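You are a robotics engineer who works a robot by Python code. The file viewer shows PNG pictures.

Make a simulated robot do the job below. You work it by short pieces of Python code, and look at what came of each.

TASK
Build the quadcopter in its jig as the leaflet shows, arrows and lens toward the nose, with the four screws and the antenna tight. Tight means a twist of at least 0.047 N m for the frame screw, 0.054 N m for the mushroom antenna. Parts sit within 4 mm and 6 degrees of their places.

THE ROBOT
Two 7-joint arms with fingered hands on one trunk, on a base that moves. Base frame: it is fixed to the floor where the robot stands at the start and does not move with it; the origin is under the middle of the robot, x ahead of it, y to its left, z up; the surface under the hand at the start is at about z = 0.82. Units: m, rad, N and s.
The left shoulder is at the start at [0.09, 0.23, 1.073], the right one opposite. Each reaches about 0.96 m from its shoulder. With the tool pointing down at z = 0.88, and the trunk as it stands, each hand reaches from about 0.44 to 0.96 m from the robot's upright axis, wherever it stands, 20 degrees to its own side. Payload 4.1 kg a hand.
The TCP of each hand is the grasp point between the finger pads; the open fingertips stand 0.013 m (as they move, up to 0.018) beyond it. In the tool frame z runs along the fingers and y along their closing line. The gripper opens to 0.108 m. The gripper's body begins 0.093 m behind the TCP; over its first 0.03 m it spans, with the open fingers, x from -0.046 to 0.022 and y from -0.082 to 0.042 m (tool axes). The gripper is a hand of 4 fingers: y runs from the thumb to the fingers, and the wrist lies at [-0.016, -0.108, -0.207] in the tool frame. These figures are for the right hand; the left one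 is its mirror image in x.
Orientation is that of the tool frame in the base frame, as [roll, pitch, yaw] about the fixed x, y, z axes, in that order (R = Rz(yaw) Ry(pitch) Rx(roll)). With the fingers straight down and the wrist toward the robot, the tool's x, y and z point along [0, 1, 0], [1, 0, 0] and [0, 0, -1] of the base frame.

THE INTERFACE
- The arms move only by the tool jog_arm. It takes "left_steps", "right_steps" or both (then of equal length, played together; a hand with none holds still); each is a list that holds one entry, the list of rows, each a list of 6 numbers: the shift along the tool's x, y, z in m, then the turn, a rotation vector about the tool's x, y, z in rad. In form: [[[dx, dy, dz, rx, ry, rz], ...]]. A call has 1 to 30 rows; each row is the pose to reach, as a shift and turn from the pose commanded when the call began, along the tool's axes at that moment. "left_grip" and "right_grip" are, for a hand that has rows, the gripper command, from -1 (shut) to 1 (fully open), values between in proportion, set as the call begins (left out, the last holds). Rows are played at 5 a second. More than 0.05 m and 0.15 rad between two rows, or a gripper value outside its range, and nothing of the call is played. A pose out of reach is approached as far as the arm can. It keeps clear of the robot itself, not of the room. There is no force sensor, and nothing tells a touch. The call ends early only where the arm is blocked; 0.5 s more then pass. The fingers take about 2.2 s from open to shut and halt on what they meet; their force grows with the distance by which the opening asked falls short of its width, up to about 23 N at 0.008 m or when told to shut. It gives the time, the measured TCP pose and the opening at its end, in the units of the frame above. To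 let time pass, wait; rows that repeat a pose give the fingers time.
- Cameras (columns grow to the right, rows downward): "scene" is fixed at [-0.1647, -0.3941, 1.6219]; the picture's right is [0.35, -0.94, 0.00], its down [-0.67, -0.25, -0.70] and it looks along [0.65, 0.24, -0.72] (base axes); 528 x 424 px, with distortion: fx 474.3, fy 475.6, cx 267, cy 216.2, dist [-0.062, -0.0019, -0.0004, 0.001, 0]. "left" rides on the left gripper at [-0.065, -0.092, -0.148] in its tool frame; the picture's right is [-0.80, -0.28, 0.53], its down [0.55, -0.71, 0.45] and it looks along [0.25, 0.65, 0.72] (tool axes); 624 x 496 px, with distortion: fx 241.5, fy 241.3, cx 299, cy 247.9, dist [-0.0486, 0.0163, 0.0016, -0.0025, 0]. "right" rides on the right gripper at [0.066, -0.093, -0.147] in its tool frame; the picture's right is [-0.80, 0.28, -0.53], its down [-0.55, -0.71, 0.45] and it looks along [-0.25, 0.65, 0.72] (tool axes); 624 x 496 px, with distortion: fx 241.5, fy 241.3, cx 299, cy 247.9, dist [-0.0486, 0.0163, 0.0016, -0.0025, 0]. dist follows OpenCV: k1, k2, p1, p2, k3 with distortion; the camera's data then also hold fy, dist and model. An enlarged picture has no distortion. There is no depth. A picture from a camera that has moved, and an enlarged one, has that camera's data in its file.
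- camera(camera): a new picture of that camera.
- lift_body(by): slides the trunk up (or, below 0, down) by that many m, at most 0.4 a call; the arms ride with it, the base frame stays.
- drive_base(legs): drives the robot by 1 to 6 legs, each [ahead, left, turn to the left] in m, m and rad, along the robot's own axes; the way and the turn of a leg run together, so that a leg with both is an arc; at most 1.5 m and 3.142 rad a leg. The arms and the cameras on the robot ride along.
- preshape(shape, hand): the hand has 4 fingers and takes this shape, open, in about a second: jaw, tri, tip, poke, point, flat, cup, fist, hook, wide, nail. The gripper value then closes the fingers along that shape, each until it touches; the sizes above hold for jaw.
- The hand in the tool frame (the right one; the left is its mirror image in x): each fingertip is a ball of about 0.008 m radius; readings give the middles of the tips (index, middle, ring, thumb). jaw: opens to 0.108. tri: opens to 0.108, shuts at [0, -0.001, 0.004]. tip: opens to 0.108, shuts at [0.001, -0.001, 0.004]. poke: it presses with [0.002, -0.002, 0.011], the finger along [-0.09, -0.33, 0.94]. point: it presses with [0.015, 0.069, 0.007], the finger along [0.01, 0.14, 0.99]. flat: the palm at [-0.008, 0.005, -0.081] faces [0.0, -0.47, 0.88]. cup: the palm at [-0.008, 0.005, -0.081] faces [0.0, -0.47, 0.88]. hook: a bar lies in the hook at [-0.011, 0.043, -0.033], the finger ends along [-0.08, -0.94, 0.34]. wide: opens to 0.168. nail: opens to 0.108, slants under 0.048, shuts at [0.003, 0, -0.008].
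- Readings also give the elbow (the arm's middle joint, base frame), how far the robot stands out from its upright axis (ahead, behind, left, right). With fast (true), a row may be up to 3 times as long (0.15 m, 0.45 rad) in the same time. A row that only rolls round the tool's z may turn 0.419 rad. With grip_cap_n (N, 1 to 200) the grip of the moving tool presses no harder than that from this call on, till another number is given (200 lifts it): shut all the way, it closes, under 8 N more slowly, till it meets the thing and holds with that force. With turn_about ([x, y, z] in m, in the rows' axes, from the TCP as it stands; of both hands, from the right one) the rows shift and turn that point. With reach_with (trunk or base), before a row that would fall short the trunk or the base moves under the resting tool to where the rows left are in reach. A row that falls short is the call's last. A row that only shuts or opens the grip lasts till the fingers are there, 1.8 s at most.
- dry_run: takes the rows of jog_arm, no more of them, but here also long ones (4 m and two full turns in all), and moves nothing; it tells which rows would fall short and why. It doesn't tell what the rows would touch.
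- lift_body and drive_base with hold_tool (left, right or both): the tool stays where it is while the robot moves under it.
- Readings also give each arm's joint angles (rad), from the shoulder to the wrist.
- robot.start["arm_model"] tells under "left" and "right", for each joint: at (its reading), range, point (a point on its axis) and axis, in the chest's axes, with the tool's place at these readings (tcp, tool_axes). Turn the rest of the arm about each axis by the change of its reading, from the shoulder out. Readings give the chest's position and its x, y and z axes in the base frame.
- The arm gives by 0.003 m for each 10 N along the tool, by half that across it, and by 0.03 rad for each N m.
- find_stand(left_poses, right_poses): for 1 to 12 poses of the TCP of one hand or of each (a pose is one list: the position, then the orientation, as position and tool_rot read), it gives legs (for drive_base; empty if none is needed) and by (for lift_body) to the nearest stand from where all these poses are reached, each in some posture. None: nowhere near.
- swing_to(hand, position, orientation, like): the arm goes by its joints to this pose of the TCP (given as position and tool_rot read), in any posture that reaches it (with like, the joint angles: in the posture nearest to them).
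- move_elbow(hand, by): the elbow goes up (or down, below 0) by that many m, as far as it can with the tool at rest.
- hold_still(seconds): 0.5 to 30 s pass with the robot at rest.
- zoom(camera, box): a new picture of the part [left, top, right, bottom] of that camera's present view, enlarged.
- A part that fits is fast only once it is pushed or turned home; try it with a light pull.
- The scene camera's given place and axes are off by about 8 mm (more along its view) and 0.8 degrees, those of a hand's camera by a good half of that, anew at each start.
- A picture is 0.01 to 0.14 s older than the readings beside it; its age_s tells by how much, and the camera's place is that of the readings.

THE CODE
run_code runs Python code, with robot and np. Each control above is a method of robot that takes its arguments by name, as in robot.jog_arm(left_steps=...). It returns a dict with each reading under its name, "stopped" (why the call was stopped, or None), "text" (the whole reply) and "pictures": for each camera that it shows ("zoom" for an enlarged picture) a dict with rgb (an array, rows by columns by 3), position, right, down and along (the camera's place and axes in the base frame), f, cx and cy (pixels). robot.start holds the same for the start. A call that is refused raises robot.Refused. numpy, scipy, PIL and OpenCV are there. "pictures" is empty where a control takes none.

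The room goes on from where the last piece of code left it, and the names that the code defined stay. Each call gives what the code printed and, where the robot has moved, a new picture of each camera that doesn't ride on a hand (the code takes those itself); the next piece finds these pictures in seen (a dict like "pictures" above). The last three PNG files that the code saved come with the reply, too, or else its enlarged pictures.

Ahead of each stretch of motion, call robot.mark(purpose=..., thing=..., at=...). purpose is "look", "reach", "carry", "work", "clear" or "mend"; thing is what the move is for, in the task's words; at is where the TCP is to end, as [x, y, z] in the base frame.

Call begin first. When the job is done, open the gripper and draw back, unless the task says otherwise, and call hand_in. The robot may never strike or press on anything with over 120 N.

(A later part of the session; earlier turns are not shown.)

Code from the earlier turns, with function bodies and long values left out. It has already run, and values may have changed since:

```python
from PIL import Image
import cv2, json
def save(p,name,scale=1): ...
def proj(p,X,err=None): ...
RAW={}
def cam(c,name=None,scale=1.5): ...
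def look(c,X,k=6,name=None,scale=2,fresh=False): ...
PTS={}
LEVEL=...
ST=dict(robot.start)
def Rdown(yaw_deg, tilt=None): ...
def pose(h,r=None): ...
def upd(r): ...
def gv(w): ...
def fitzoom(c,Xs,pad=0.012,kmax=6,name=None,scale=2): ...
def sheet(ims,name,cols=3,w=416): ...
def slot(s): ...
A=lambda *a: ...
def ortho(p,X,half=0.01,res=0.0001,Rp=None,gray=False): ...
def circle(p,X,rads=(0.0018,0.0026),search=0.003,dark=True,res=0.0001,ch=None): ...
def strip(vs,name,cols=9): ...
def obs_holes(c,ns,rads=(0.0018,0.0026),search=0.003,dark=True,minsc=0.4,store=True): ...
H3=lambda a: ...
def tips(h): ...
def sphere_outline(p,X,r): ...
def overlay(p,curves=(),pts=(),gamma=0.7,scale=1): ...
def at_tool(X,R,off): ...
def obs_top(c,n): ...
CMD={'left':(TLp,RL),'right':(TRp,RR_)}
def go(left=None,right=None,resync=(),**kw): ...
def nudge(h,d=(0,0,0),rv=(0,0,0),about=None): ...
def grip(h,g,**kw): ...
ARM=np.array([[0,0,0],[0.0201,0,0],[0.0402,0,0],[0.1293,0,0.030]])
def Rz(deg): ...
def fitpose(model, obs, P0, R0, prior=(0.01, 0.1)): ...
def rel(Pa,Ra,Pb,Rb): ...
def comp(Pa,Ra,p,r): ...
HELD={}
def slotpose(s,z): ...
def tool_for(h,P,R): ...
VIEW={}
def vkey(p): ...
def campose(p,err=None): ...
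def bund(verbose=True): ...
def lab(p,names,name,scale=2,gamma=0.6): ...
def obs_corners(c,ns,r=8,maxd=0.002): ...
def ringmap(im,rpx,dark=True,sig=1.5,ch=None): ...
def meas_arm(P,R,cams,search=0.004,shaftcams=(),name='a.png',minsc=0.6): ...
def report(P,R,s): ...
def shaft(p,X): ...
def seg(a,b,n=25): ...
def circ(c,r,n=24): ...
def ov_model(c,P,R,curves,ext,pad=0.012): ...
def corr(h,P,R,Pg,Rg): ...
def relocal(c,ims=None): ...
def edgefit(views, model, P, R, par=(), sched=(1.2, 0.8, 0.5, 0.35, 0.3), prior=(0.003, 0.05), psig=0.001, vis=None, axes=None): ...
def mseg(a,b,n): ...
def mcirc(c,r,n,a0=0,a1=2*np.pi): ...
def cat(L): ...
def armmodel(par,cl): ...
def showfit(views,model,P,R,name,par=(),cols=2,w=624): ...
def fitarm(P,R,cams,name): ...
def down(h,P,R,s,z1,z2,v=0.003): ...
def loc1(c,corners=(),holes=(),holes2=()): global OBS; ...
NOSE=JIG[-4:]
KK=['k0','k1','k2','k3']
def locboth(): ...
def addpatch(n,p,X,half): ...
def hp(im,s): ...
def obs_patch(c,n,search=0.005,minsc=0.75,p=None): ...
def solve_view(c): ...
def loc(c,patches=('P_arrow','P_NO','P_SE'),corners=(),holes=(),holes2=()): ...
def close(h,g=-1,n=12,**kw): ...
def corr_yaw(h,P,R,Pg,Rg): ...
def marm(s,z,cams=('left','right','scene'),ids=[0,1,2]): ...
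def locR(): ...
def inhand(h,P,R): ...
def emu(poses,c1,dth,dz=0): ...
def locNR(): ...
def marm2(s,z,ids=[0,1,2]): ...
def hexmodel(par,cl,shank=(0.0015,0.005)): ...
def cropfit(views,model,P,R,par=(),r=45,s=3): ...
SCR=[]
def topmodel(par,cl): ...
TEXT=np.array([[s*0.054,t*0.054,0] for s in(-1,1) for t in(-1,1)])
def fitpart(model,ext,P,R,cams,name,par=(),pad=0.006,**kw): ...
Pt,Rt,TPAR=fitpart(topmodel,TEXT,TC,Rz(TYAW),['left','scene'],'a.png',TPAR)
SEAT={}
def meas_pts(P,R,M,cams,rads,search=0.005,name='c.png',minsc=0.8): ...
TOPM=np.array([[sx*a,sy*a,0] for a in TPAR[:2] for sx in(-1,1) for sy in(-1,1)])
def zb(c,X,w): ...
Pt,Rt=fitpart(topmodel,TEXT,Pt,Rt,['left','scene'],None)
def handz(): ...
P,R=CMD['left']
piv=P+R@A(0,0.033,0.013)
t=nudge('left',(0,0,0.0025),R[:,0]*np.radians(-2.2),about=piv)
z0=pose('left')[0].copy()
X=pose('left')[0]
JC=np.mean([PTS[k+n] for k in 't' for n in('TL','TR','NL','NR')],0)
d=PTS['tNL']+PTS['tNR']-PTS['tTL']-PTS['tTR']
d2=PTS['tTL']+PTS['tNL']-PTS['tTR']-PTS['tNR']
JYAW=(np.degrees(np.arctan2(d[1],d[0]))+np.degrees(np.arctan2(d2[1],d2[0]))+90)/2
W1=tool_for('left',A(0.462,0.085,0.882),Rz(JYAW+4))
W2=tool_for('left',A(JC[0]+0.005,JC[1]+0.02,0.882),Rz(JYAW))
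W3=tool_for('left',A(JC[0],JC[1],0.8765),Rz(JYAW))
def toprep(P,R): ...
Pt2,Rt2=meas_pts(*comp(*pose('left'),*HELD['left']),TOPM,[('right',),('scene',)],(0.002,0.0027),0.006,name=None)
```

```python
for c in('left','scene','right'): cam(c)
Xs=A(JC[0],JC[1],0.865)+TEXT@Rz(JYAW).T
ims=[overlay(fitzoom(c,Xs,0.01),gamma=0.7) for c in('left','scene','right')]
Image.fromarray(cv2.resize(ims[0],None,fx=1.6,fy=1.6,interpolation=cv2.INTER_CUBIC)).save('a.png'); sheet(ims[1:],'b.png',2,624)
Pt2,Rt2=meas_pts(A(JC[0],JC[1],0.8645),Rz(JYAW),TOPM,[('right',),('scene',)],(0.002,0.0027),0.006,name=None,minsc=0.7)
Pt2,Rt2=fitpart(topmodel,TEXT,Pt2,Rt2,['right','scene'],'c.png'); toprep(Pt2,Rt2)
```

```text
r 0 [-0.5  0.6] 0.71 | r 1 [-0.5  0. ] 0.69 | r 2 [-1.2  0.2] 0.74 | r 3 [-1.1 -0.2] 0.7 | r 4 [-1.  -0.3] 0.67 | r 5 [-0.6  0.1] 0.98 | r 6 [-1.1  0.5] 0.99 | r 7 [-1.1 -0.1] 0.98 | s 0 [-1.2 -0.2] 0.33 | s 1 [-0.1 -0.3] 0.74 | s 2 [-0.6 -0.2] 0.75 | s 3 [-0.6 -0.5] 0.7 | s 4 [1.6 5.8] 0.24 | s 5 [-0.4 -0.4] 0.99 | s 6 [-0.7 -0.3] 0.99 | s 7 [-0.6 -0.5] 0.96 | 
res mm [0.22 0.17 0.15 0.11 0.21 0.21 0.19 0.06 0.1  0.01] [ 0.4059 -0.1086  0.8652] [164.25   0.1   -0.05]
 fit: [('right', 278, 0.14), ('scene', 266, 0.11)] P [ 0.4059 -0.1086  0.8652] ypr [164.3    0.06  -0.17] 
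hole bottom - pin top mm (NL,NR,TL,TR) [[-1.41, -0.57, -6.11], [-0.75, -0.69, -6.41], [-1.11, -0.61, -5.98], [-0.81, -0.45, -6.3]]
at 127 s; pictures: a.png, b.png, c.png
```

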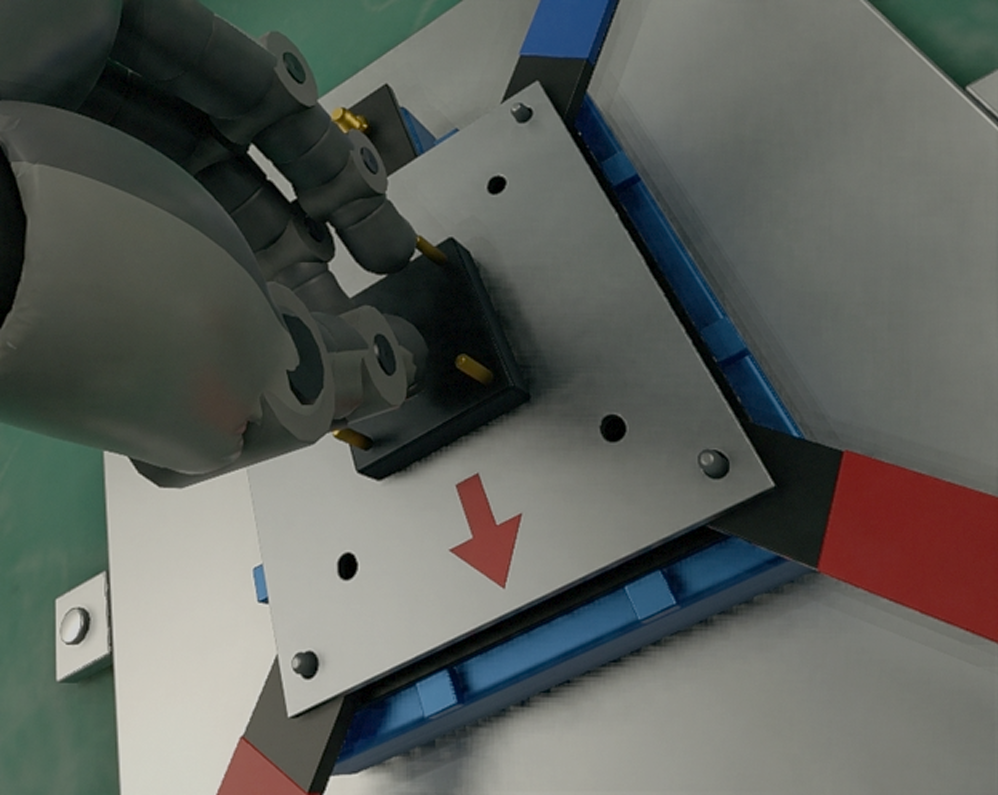

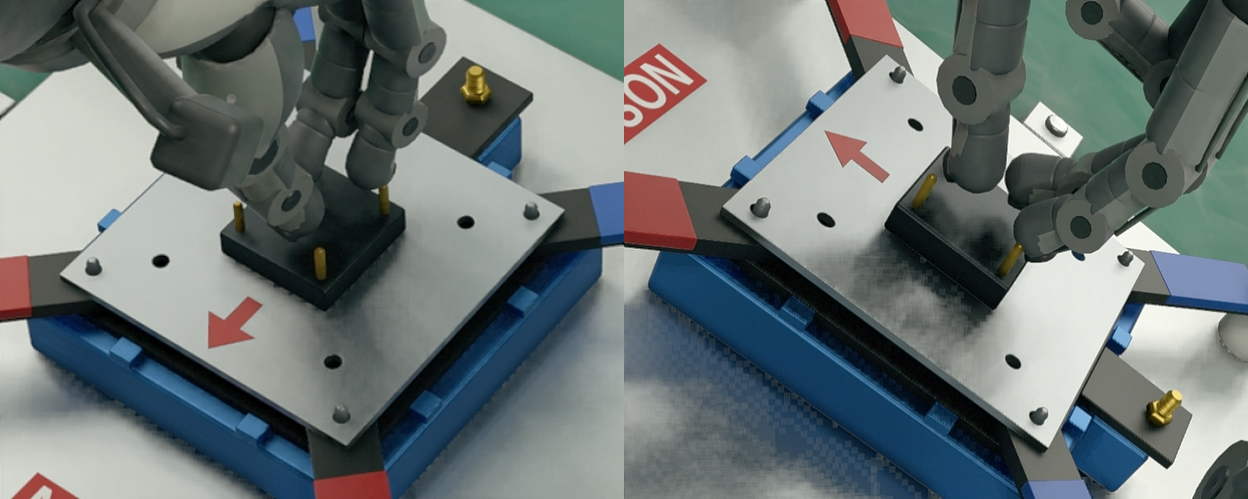

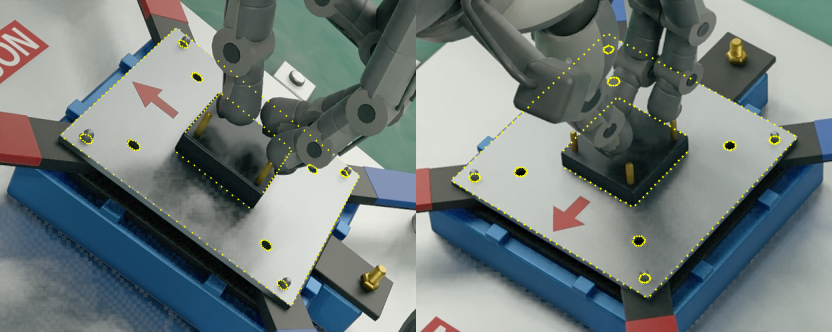

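```python
wl=[(*nudge('left',(0,0,0.035)),0.015),(A(0.315,0.085,0.925),Rdown(-50))]
_=go(left=wl,test=True)
robot.mark(purpose='clear',thing='top plate',at=[0.315,0.085,0.925])
r=go(left=wl,lg=gv(0.045),grip_cap_n=200)
robot.mark(purpose='reach',thing='first frame screw',at=[0.426,-0.332,0.85])
r=upd(robot.preshape(shape='tip',hand='right')); print(ST['right_fingertips'])
cam('scene'); loc('right',patches=('P_NO','P_SE'),corners=[['k0','k1'],NOSE]); loc('left',patches=('P_NO','P_SE'),corners=[KK,NOSE]); save(RAW['left'],'a.png')
TOP=fitpart(topmodel,TEXT,Pt2,Rt2,['left','right','scene'],'c.png'); toprep(*TOP)
```

```text
11 rows: ['every row is in reach']
 err mm [-1.7  0.4  1.7] mrad [-2.  -1.7  1.9] | left t 130.1 [0.3133 0.0854 0.9267] yaw -49.89 z [ 0.0017 -0.002  -1.    ] w 0.0438 q [ 1.58  1.48 -1.78  2.3  -2.13  0.66 -2.21] el [0.2359, 0.4714, 1.3]
[[0.0004, 0.0584, 0.004], [-0.0106, -0.0039, -0.0463], [-0.0264, -0.0067, -0.0608], [-0.0069, -0.0604, 0.0022]]
P_NO [-1.  -0.3] 0.97 P_SE [-1.1 -0.4] 0.96 ('loc right 8 pts, med px 0.24 bad []', array([ 0.4, -0.3,  0.8,  0. ,  1.5, -1.6]))
P_NO [-1.   0.6] 0.97 P_SE [-0.9  0.3] 0.98 ('loc left 10 pts, med px 0.54 bad []', array([-0.3, -0.8,  0.4, -0.3, -1.3,  1.2]))
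 fit: [('left', 299, 0.09), ('right', 300, 0.13), ('scene', 304, 0.17)] P [ 0.4062 -0.1082  0.865 ] ypr [164.26   0.17  -0.02] 
hole bottom - pin top mm (NL,NR,TL,TR) [[-1.04, -0.13, -6.53], [-0.44, -0.24, -6.58], [-0.76, -0.22, -6.23], [-0.51, -0.05, -6.3]]
at 131 s; pictures: scene, a.png, c.png
```

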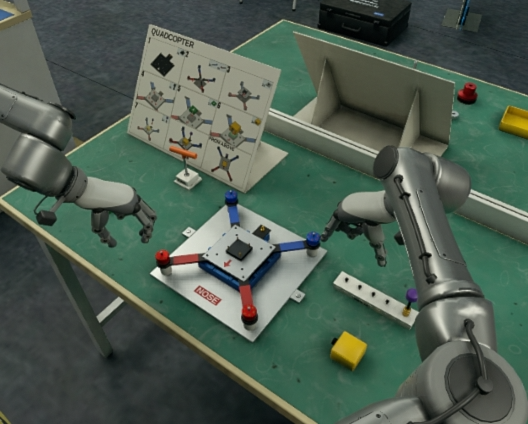

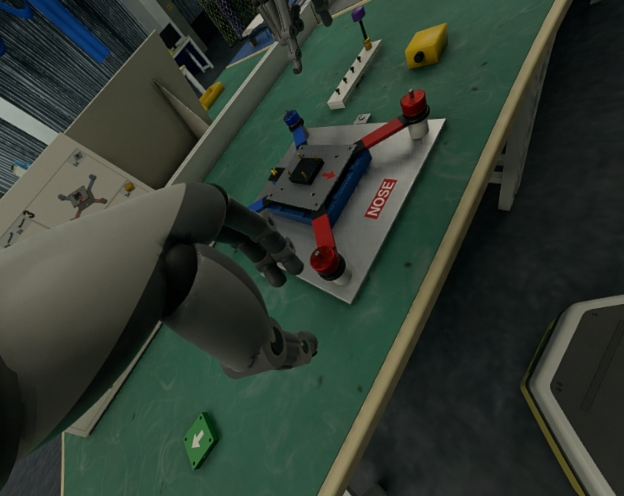

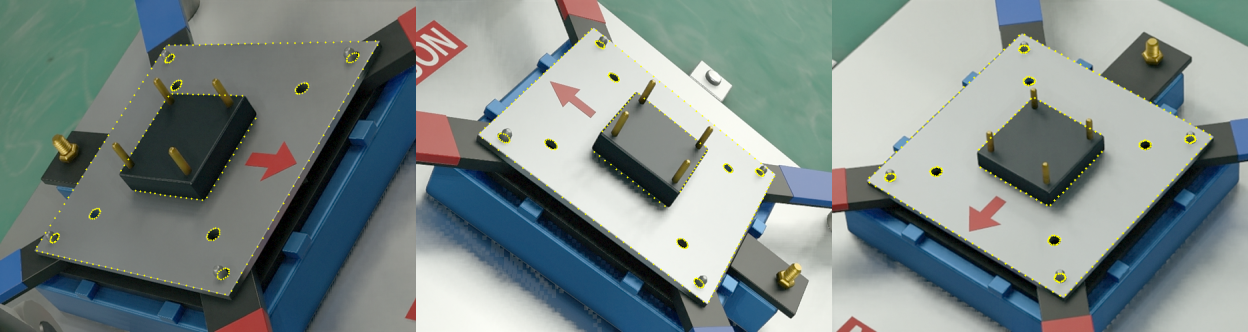

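```python
LEVEL.append([])
pS=fitzoom('scene',TOP[0]+TEXT@TOP[1].T,0.01)
for n,s in dict(uNL=(1,-1),uNR=(1,1),uTL=(-1,-1),uTR=(-1,1)).items(): PTS[n]=TOP[0]+TOP[1]@A(s[0]*TPAR[1],s[1]*TPAR[1],0); LEVEL[-1].append(n)
UH=['uTL','uTR','uNL','uNR']
addpatch('P_red',pS,TOP[0]+TOP[1]@A(0.039,0,0),0.011); LEVEL[-1].append('P_red')
for c in('scene','left','right'): obs_holes(c,UH,(0.0023,0.0028),0.002,minsc=0.9)
obs_patch('left','P_red'); obs_patch('right','P_red'); bund()
for s in('TL','TR','NL','NR'): print(s,PTS['u'+s],'thread hole offset mm',(PTS['h'+s]-PTS['u'+s])*1000,'arm hole',(SEAT[s][0]+SEAT[s][1]@ARM[1]-PTS['u'+s])*1000)
S1=SCR[0][0]; RS=Rdown(74.3)
r=go(right=[(A(S1[0],S1[1],0.875),RS,0.012)],rg=gv(0.018),resync=['right']); 
if ST['right_width']>0.02: r=grip('right',gv(0.018))
print(ST['right_fingertips'])
loc('right',patches=('P_NO','P_SE','P_red'),corners=[['k0','k1'],NOSE],holes=[UH]); cam('scene'); loc('left',patches=('P_NO','P_SE','P_red'),corners=[KK,NOSE],holes=[UH])
X=pose('right')[0]-A(0,0,0.015)
sheet([overlay(look('right',X,4),gamma=0.5),overlay(zb('scene',X,30),gamma=0.5),overlay(zb('left',X,25),gamma=0.5)],'a.png',2,624)
```

```text
scene uTL [-0.12 -0.28] 2.4 0.82 | scene uTR [-0.13 -0.33] 2.4 0.94 | scene uNL [-0.13 -0.18] 2.4 0.94 | scene uNR [-0.12 -0.25] 2.4 0.95 | 
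left uTL [-0.06  0.22] 2.5 0.91 | left uTR [ 0.01 -0.02] 2.4 0.77 | left uNL [-0.02  0.16] 2.5 0.91 | left uNR [-0.  -0.1] 2.5 0.9 | 
right uTL [0.14 0.13] 2.5 0.94 | right uTR [ 0.09 -0.03] 2.5 0.94 | right uNL [0.03 0.32] 2.5 0.94 | right uNR [-0.05  0.12] 2.6 0.95 | 
P_red [0.1 0.1] 0.93 P_red [-0.1  0.6] 0.94 rms px 0.41831416707331665 n 551
scene [-10.4306  -3.5211   9.3831  -3.5914   0.5994   8.8091] sd [0.7 1.8 1.8 0.5 0.7 0.6]
left [ 2.0133 -2.659   3.8014  2.3964  7.4254 -2.2757] sd [1.3 1.1 1.7 0.8 0.8 0.7]
right [-2.7646  0.4535 -6.7883  3.4972  1.3078 -3.0477] sd [1.3 1.2 1.8 0.7 0.7 0.7]
outliers [('scene', 'n2', np.float64(2.9))]
view noise rms [0.3656 0.4592 0.5975 0.6823 1.0158 0.776 ] pt sd [0.3454 0.3501 2.4399]
TL [ 0.4464 -0.0858  0.8648] thread hole offset mm [ 0.5223  0.2575 -8.9249] arm hole [ 0.4829  0.0608 -2.8286]
TR [ 0.4287 -0.1486  0.8648] thread hole offset mm [ 0.4333  0.1868 -8.9312] arm hole [ 0.3526  0.0812 -3.0581]
NL [ 0.3838 -0.0682  0.8647] thread hole offset mm [ 0.5845  0.1544 -8.8912] arm hole [ 0.149   0.5744 -2.9769]
NR [ 0.3661 -0.1309  0.8647] thread hole offset mm [ 0.4689  0.3479 -8.8277] arm hole [ 0.3622  0.6227 -3.058 ]
 err mm [-0.4676  0.3449 -0.1   ] mrad [ 1.3 -1.4 -1.6] | right t 133.1 [ 0.4255 -0.3313  0.8749] yaw 74.21 z [ 0.0014  0.0013 -1.    ] w 0.0217 q [ 1.2   0.71 -1.06  1.26  1.88 -1.19 -1.01] el [0.0677, -0.4846, 1.1263]
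right t 133.4 [ 0.4255 -0.3312  0.8749] yaw 74.21 z [ 0.0014  0.0013 -1.    ] w 0.015 q [ 1.2   0.71 -1.06  1.26  1.88 -1.19 -1.01] el [0.0677, -0.4846, 1.1263]
[[0.0004, 0.0165, 0.0041], [-0.0098, -0.004, -0.0511], [-0.0272, -0.008, -0.0591], [-0.0009, -0.0167, 0.0033]]
[[0.0004, 0.0165, 0.0041], [-0.0098, -0.004, -0.0511], [-0.0272, -0.008, -0.0591], [-0.0009, -0.0167, 0.0033]]
P_NO [-0.8  1.7] 0.95 P_SE [-0.9  1.4] 0.89 P_red [-0.4  2.2] 0.95 ('loc right 13 pts, med px 0.54 bad []', array([-0.3, -0. ,  1.4, -1.1, -0.4,  1. ]))
P_NO [-0.9  0.5] 0.97 P_SE [-0.8  0.2] 0.98 P_red [-0.9  0.8] 0.95 ('loc left 14 pts, med px 0.32 bad []', array([-0. , -0.7,  0.5, -0.1, -2. ,  1.8]))
at 133 s; pictures: scene, a.png
```

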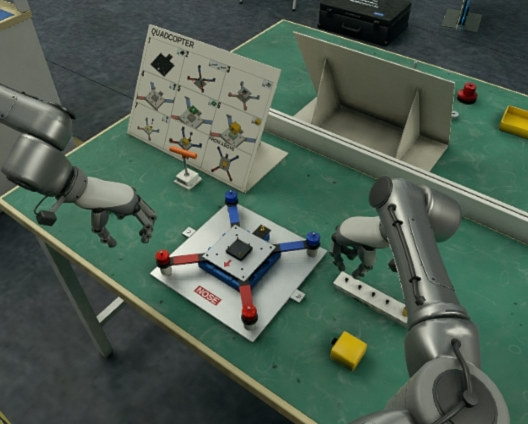

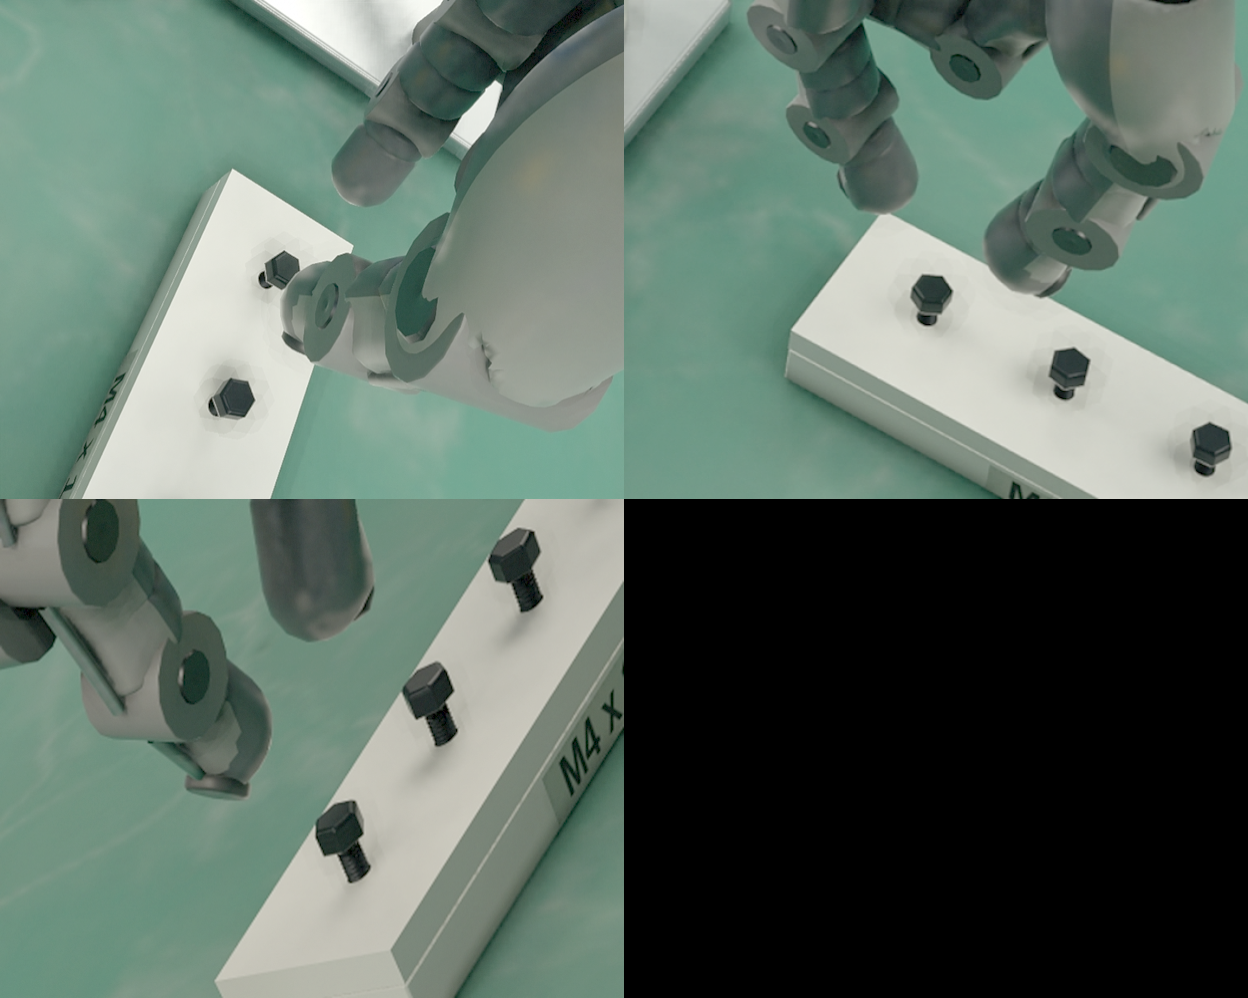

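```python
def vpose(h):
    # hand pose corrected by the located hand camera view
    p=RAW[h]; P,R=pose(h); k=vkey(p); v=VIEW.pop(k,None); c0,R0=campose(p)
    if v is not None: VIEW[k]=v
    c1,R1=campose(p); Q=R1@R0.T; return c1+Q@(P-c0),Q@R
def tipfit(h,i,cams,sgn,rad=0.0073,X=None):
    P,R=vpose(h); X=P+R@np.array(ST[h+'_fingertips'][i]) if X is None else X; ax=R@A(0,-sgn*0.75,0.66)  # where the pad's front points
    def model(par,cl):
        d=cl/np.linalg.norm(cl); a=ax-d*(ax@d); a/=np.linalg.norm(a); b=np.cross(d,a); t=np.radians(np.linspace(-75,75,24)); r=par[0]
        return r*(np.outer(np.cos(t),a)+np.outer(np.sin(t),b)),np.outer(-np.sin(t),a)+np.outer(np.cos(t),b)
    vs=[look(c,X,6) for c in cams]; X2,_,par=edgefit(vs,model,X,np.eye(3),[rad],sched=(2.5,1.5,1,0.6,0.4),prior=(0.004,1e-5),psig=0.0003)
    print('tip',i,'offset in tool mm',R.T@(X2-X)*1000); return X2,cropfit(vs,model,X2,np.eye(3),par)
Xi,v1=tipfit('right',0,['right','scene','left'],1); Xt,v2=tipfit('right',3,['scene','left'],-1)
strip(v1+v2,'a.png',5)
def fitscrew(P,R,cams,name=None,shank=(0.0015,0.005),sched=(0.8,0.5,0.3,0.25),prior=(0.002,0.05)):
    vs=[look(c,P,6) for c in cams]; m=lambda par,cl: hexmodel(par,cl,shank); P,R,_=edgefit(vs,m,P,R,sched=sched,prior=prior)
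    if name: strip(cropfit(vs,m,P,R),name,5)
    return P,R
SCR[0]=fitscrew(*SCR[0],['right','scene','left'],'b.png'); print('mid',(Xi+Xt)/2,'vpose',vpose('right')[0])
```

```text
fit: [('right', 24, 0.07), ('scene', 24, 0.09), ('left', 21, 0.06)] P [ 0.4297 -0.3175  0.8733] ypr [ 0.  0. -0.] [7.41]
tip 0 offset in tool mm [-0.5738 -2.8769 -3.8312]
 fit: [('scene', 24, 0.05), ('left', 24, 0.12)] P [ 0.4215 -0.349   0.8746] ypr [-0. -0.  0.] [8.75]
tip 3 offset in tool mm [ 0.0383 -2.1633 -4.3022]
 fit: [('right', 43, 0.04), ('scene', 44, 0.11), ('left', 56, 0.08)] P [ 0.4262 -0.3319  0.8478] ypr [14.74 -0.8  -3.79] 
mid [ 0.4256 -0.3333  0.874 ] vpose [ 0.4258 -0.3306  0.8736]
at 133 s; pictures: a.png, b.png
```

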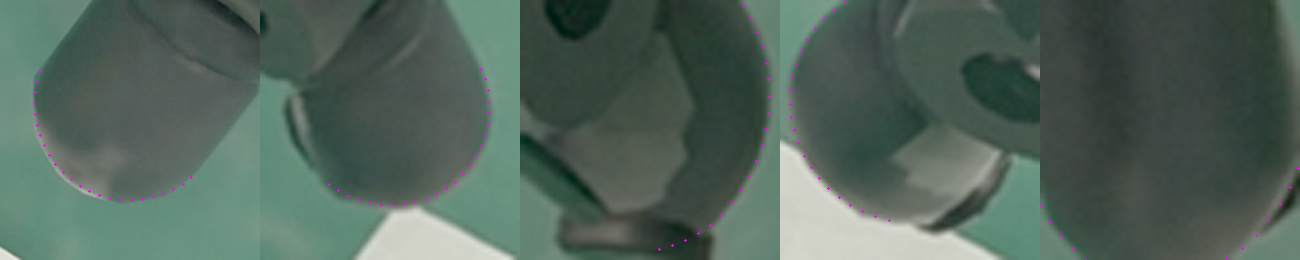

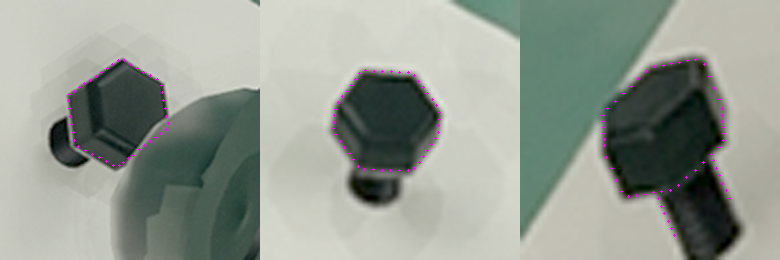

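```python
P,R=CMD['right']; piv=P+R@A(0,-0.002,0.002)
t=nudge('right',(0.0002,0.0012,0),R[:,0]*np.radians(-3),about=piv); CMD0=t
r=go(right=[(t[0]-A(0,0,0.008),t[1],0.006),(t[0]-A(0,0,0.026),t[1],0.005)]); print(ST['right_fingertips'])
def locRk(): loc('right',patches=('P_NO','P_SE','P_red'),corners=[['k0','k1'],NOSE],holes=[UH])
locRk(); print('vpose',vpose('right')[0],'cmd',CMD['right'][0]); cam('scene'); cam('left')
X=SCR[0][0]
sheet([overlay(look('right',X,6),gamma=0.5),overlay(zb('scene',X,18),gamma=0.5),overlay(zb('left',X,16),gamma=0.5)],'a.png',2,624)
```

```text
err mm [ 0.0615 -1.4517  1.0981] mrad [ 3.3 -4.  -2.6] | right t 135.3 [ 0.4262 -0.332   0.8502] yaw 74.16 z [ 0.0183  0.0536 -0.9984] w 0.0159 q [ 1.16  0.69 -1.06  1.21  1.93 -1.16 -1.09] el [0.0672, -0.4826, 1.1076]
[[0.0001, 0.0163, 0.005], [-0.009, -0.0035, -0.0513], [-0.0275, -0.0072, -0.0602], [-0.0009, -0.0167, 0.0033]]
P_NO [0.5 0.1] 0.95 x P_SE 0.53 P_red [0.3 0.5] 0.93 ('loc right 12 pts, med px 0.34 bad []', array([-0.1,  0.2, -0.2,  0.2, -1.6,  1.2]))
vpose [ 0.4258 -0.3323  0.85  ] cmd [ 0.4261 -0.3305  0.8491]
at 135 s; pictures: scene, a.png
```

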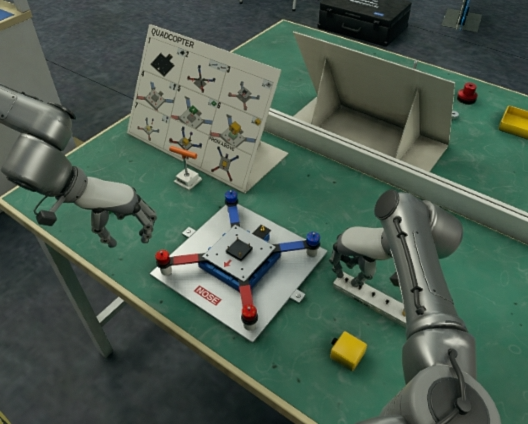

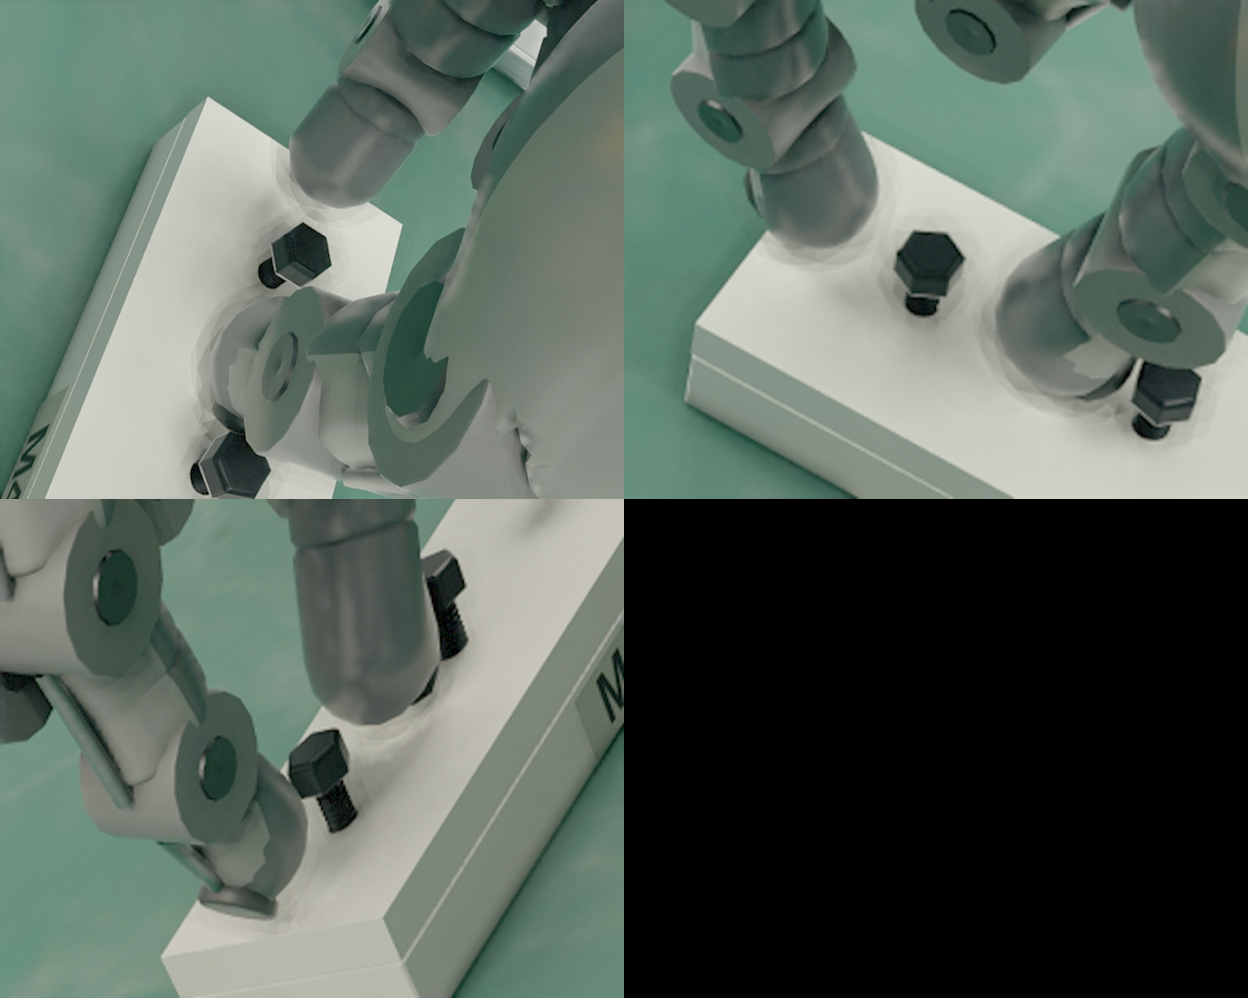

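```python
t=nudge('right',(0,0,0.0015)); r=go(right=[t]*6,rg=-1,grip_cap_n=5); print(ST['right_fingertips'])
robot.mark(purpose='carry',thing='first frame screw',at=(t[0]+A(0,0,0.005)).tolist())
r=go(right=[(*nudge('right',(0,0,0.0045)),0.003)]); print(ST['right_fingertips'])
locRk(); print('vpose',vpose('right')[0],'cmd',CMD['right'][0]); cam('scene'); cam('left')
X=SCR[0][0]
sheet([overlay(look('right',X,6),gamma=0.5),overlay(zb('scene',X,18),gamma=0.5),overlay(zb('left',X,16),gamma=0.5)],'a.png',2,624)
```

```text
err mm [-0.5385 -1.0517  0.6981] mrad [ 3.8 -2.1 -2.6] | right t 137.8 [ 0.4256 -0.3316  0.8513] yaw 74.16 z [ 0.0164  0.0541 -0.9984] w 0.0001 q [ 1.16  0.7  -1.06  1.21  1.93 -1.16 -1.09] el [0.0639, -0.4853, 1.1078]
[[0.002, 0.0065, 0.0042], [-0.0088, -0.0023, -0.0607], [-0.0272, -0.005, -0.069], [0.0008, -0.011, 0.0047]]
 err mm [-0.1385 -0.7517  1.5981] mrad [ 3.3 -4.  -2.6] | right t 139.1 [ 0.426  -0.3313  0.8567] yaw 74.16 z [ 0.0183  0.0536 -0.9984] w 0.0001 q [ 1.17  0.7  -1.05  1.22  1.93 -1.17 -1.08] el [0.0678, -0.4833, 1.1084]
[[0.0028, 0.0024, 0.0037], [-0.0088, -0.0023, -0.0607], [-0.0272, -0.005, -0.069], [0.0007, -0.0073, 0.0029]]
P_NO [-1.4 -0.3] 0.95 x P_SE 0.61 P_red [-1.5  0.1] 0.94 ('loc right 11 pts, med px 0.28 bad []', array([ 1. ,  0. ,  0.6, -1. ,  0. ,  0.7]))
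vpose [ 0.4272 -0.3311  0.8568] cmd [ 0.4261 -0.3305  0.8551]
at 139 s; pictures: scene, a.png
```

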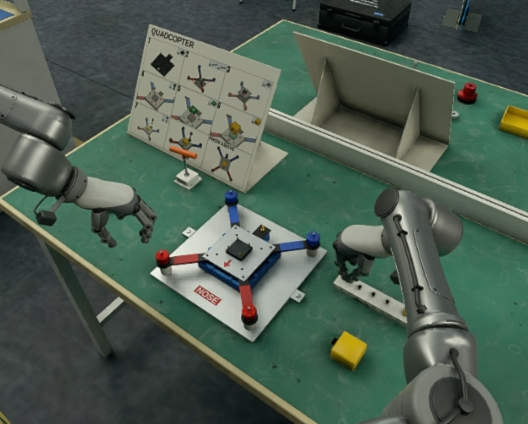

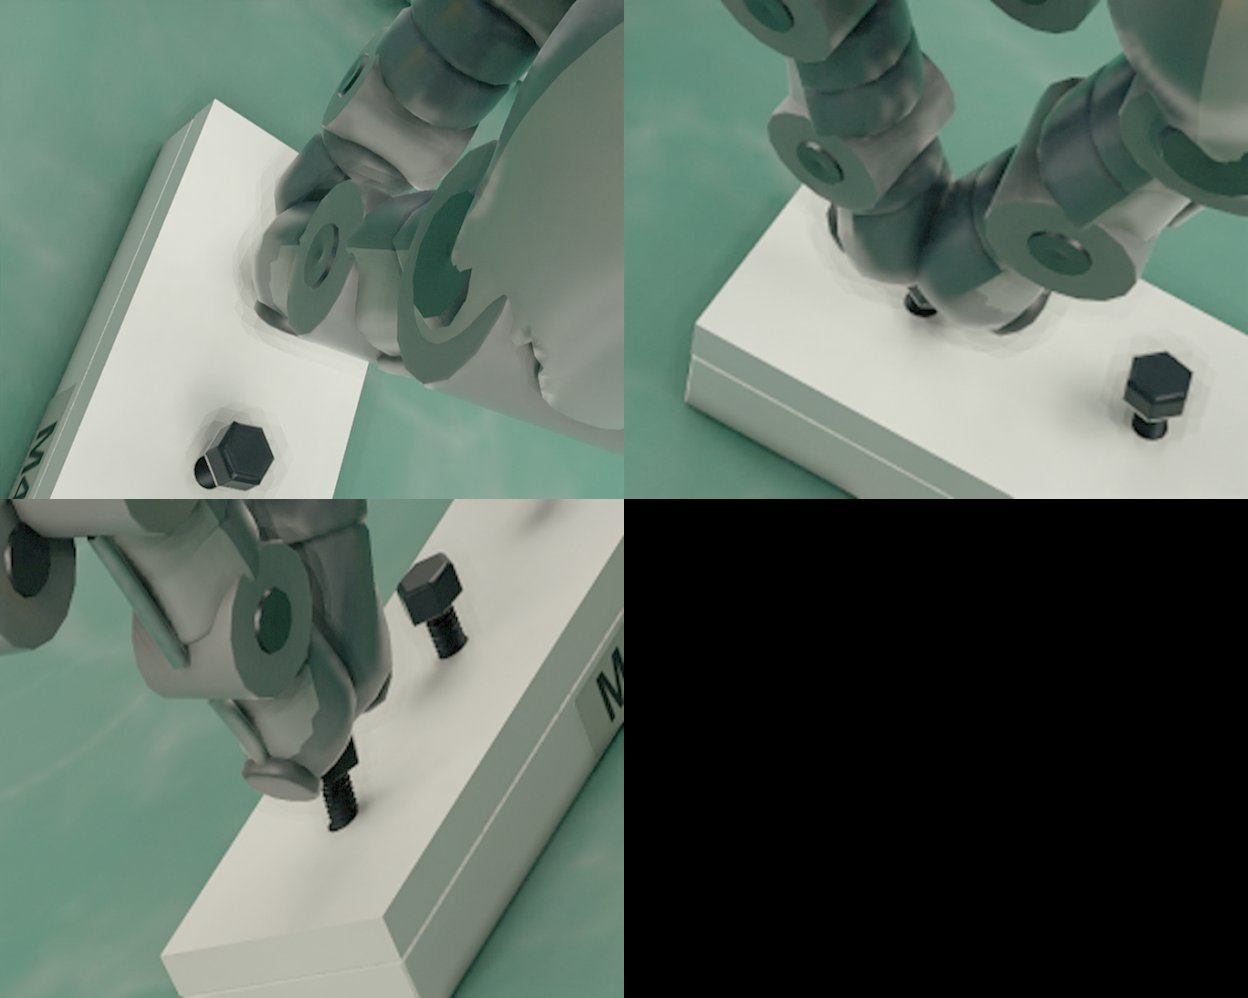

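```python
X=SCR[0][0]
loc('left',patches=('P_NO','P_SE','P_red'),corners=[KK,NOSE],holes=[UH])
ims=[]
for c in('left','scene'):
    p=look(c,X,6); u=proj(p,X-A(0,0,0.003)); im=cv2.getRectSubPix(p['rgb'],(100,100),(float(u[0]),float(u[1]))); im=cv2.resize(np.clip((im/255.)**0.5*255,0,255).astype(np.uint8),None,fx=6,fy=6,interpolation=cv2.INTER_CUBIC)
    for q in proj(p,X+hexmodel((),SCR[0][1].T@(campose(p)[0]-X))[0]@SCR[0][1].T): cv2.circle(im,tuple(int(v) for v in (q-u+50)*6),1,(255,0,255),-1)
    ims.append(im)
Image.fromarray(np.hstack(ims)).save('a.png')
```

```text
P_NO [-0.9  0.5] 0.97 P_SE [-0.8  0.2] 0.98 P_red [-0.8  0.8] 0.95 ('loc left 15 pts, med px 0.37 bad []', array([-0.2, -0.7,  0.4, -0.2, -1.6,  1.9]))
at 139 s; pictures: a.png
```

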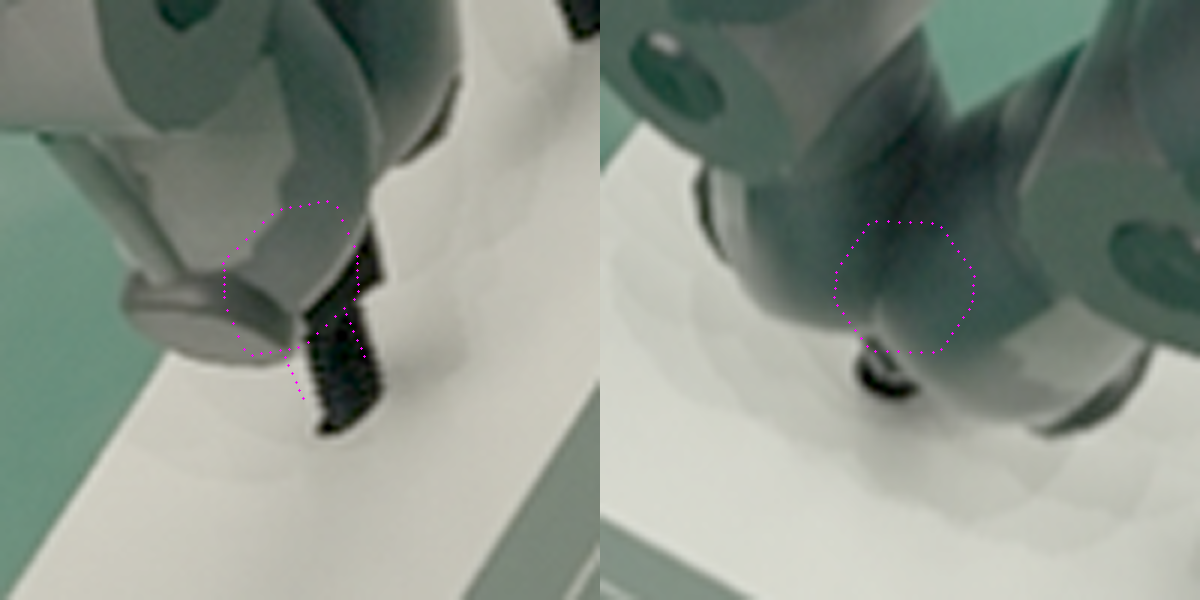

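```python
robot.mark(purpose='mend',thing='first frame screw, missed by the pads',at=[S1[0],S1[1],0.865])
RS=Rdown(14.3)
r=go(right=[CMD['right'],(*nudge('right',(0,0,0.012)),0.006),(A(S1[0],S1[1],0.868),RS)],rg=gv(0.02))
r=upd(robot.preshape(shape='nail',hand='right'))
r=close('right',gv(0.017),n=3)
r=grip('right',gv(0.017)) if abs(ST['right_width']-0.017)>0.003 else r
cam('scene'); loc('left',patches=('P_NO','P_SE','P_red'),corners=[KK,NOSE],holes=[UH]); loc('right',patches=('P_red',),corners=[['k0','k1','k2']],holes=[UH])
X=pose('right')[0]-A(0,0,0.008)
sheet([overlay(look('right',X,4),gamma=0.5),overlay(zb('scene',X,30),gamma=0.5),overlay(zb('left',X,25),gamma=0.5)],'a.png',2,624)
```

```text
err mm [-1.6676 -2.0551  0.6   ] mrad [ 8.6 -5.6 -3.4] | right t 143.0 [ 0.4243 -0.3337  0.8686] yaw 14.10 z [ 0.0057  0.0086 -0.9999] w 0.0179 q [ 1.11  0.87 -1.26  1.74  0.96 -0.85  0.66] el [0.0167, -0.5278, 1.1145]
right t 146.7 [ 0.4243 -0.3338  0.8685] yaw 14.33 z [ 0.0054  0.0055 -1.    ] w 0.0164 q [ 1.11  0.87 -1.26  1.74  0.96 -0.85  0.66] el [0.0167, -0.5278, 1.1145]
[[0.0022, 0.0154, -0.0085], [-0.0091, -0.0045, -0.0507], [-0.0267, -0.0079, -0.0602], [0.0012, -0.0175, -0.0075]]
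P_NO [-1.   0.4] 0.97 P_SE [-0.9  0.2] 0.97 P_red [-0.9  0.8] 0.95 ('loc left 15 pts, med px 0.31 bad []', array([-0.2, -0.6,  0.5,  0. , -1.7,  2. ]))
('loc right 5 pts, med px 0.28 bad []', array([-0.3, -1. ,  0.3,  0.1,  0.5,  1.7]))
at 147 s; pictures: scene, a.png
```

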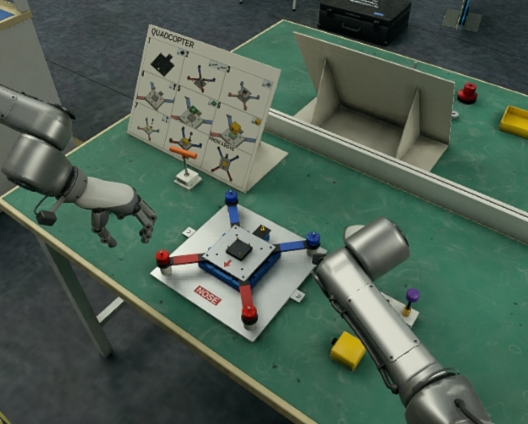

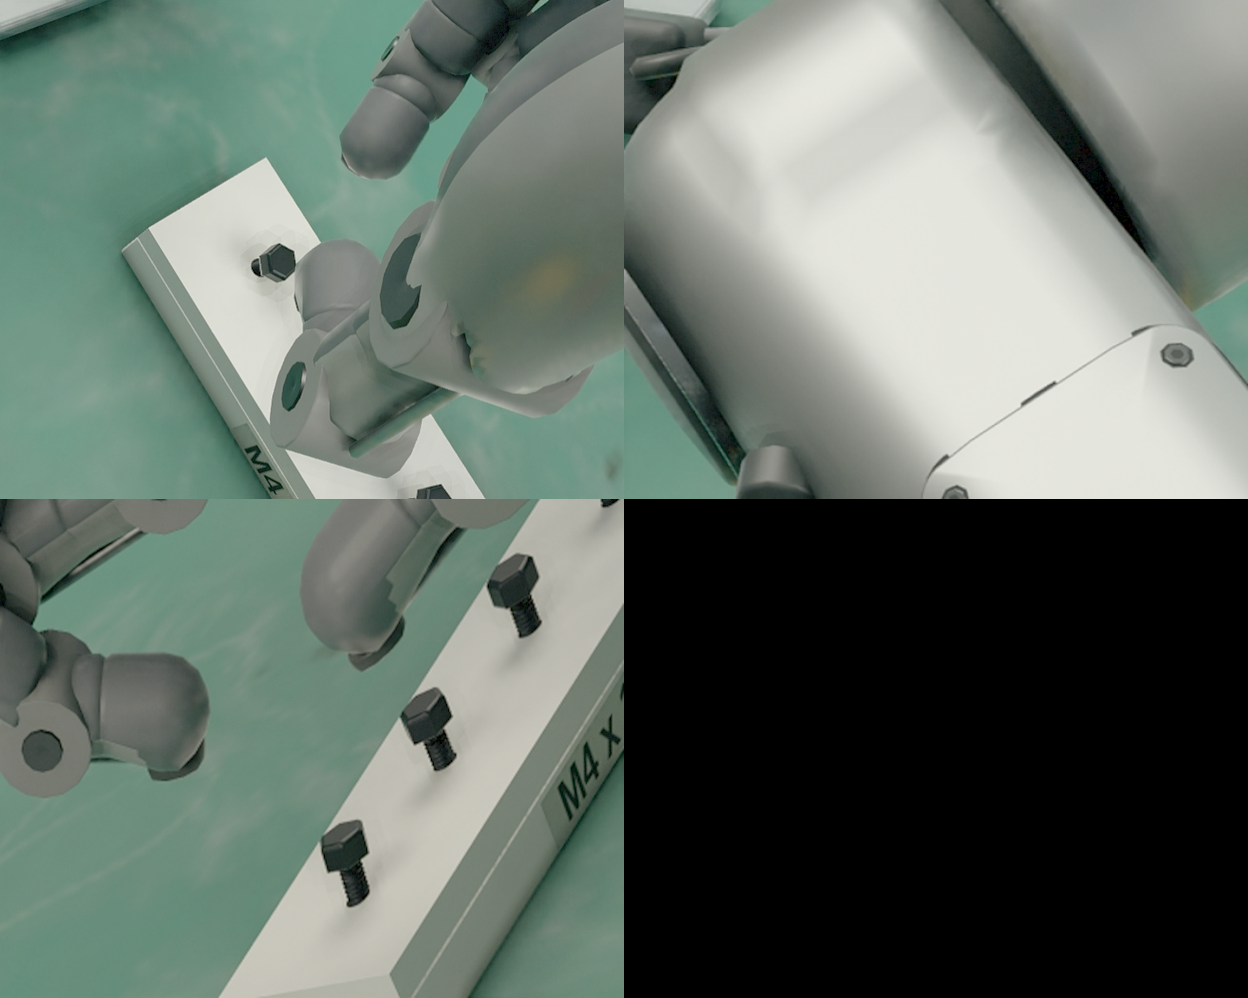

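```python
SCR[0]=fitscrew(*SCR[0],['right','left'],'b.png',prior=(0.002,0.1),sched=(1.2,0.8,0.5,0.3,0.25))
Pv,Rv=vpose('right'); hole=SCR[0][0]+SCR[0][1]@A(0,0,-0.008); print('shank',hole)
goal=at_tool([hole[0],hole[1],0.836],RS,[0.0018,-0.0025,0])
t=corr('right',Pv,Rv,goal,RS)
robot.mark(purpose='reach',thing='first frame screw',at=goal.tolist())
r=go(right=[(t[0]+A(0,0,0.018),t[1],0.007),(*t,0.005)]); print(ST['right_fingertips'])
cam('left'); loc('right',patches=(),corners=[['k0','k1','k2','k3']]); print('vpose',vpose('right')[0],'goal',goal)
X=SCR[0][0]
sheet([overlay(look('right',X,6),gamma=0.5),overlay(zb('left',X,16),gamma=0.5)],'a.png',2,624)
```

```text
fit: [('right', 44, 0.08), ('left', 56, 0.07)] P [ 0.4255 -0.3336  0.8475] ypr [17.87 -6.08 -1.43] 
shank [ 0.4264 -0.3335  0.8396]
 err mm [ 0.6304 -1.3084  0.872 ] mrad [ 1.2 -5.7 -1.2] | right t 148.7 [ 0.4309 -0.3347  0.8362] yaw 14.28 z [-0.0003 -0.0052 -1.    ] w 0.0165 q [ 1.08  0.83 -1.28  1.67  0.92 -0.82  0.64] el [0.0198, -0.5192, 1.095]
[[0.0022, 0.0154, -0.0085], [-0.0091, -0.0045, -0.0507], [-0.0267, -0.0079, -0.0602], [0.0012, -0.0175, -0.0075]]
('loc right 3 pts, med px 0.26 bad []', array([ 0. , -0.4, -0.3,  0.2,  0.5,  1.5]))
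vpose [ 0.431  -0.3344  0.8366] goal [ 0.4292 -0.3347  0.836 ]
at 149 s; pictures: scene, b.png, a.png
```

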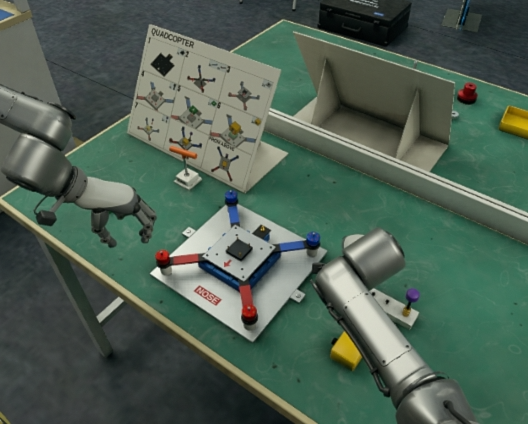

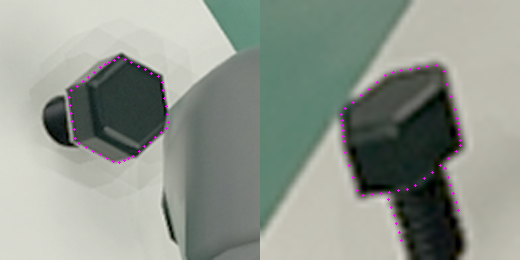

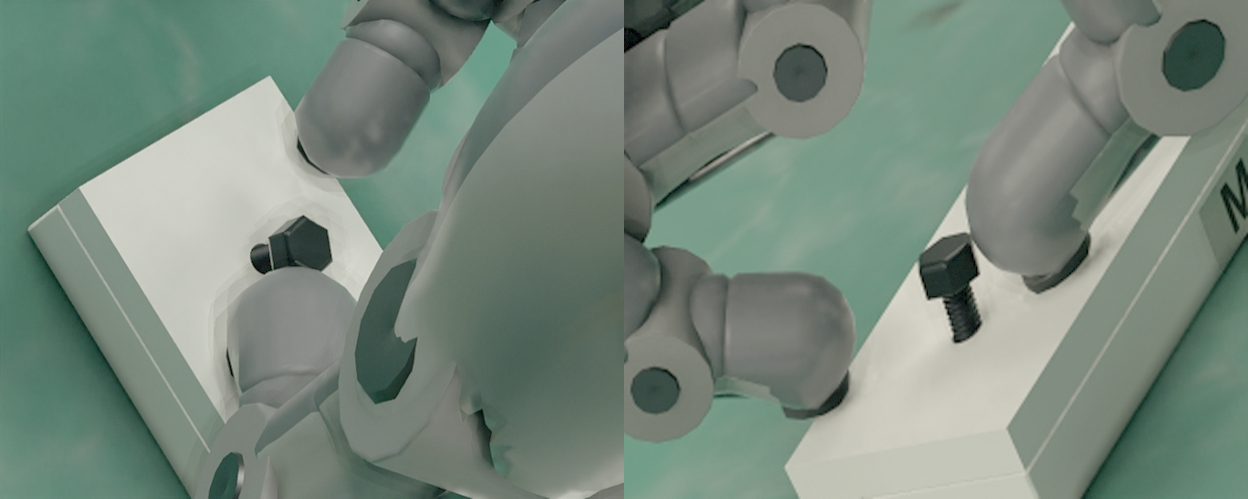

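```python
loc('left',patches=('P_NO','P_SE','P_red'),corners=[KK,NOSE],holes=[UH])
Pv,Rv=vpose('right'); T_=Pv+np.array(ST['right_fingertips'])[[0,3]]@Rv.T; zr=PTS['k0'][2]
G0=A(0.426,-0.3316,zr); ims=[]
for c,p in(('right',look('right',X,6)),('left',zb('left',X,16))):
    cv=[proj(p,seg(G0-Rv[:,1]*0.02,G0+Rv[:,1]*0.02,21)),proj(p,seg(G0,G0+A(0,0,0.01),6))]+[sphere_outline(p,t,0.0075) for t in T_]+[proj(p,seg(A(t[0],t[1],zr),t,6)) for t in T_]
    ims.append(overlay(p,cv,gamma=0.5))
sheet(ims,'a.png',2,624); print(T_,zr,[PTS[k] for k in KK])
```

```text
P_NO [-1.   0.4] 0.97 P_SE [-0.9  0.3] 0.97 P_red [-0.9  0.8] 0.95 ('loc left 15 pts, med px 0.37 bad []', array([-0.1, -0.7,  0.5,  0. , -2.1,  2.1]))
[[ 0.4454 -0.3285  0.8451]
 [ 0.4137 -0.3375  0.8442]] 0.8381782298852459 [array([ 0.4492, -0.3179,  0.8382]), array([ 0.4145, -0.3079,  0.8382]), array([ 0.368 , -0.4717,  0.8381]), array([ 0.4026, -0.4814,  0.838 ])]
at 149 s; pictures: a.png
```

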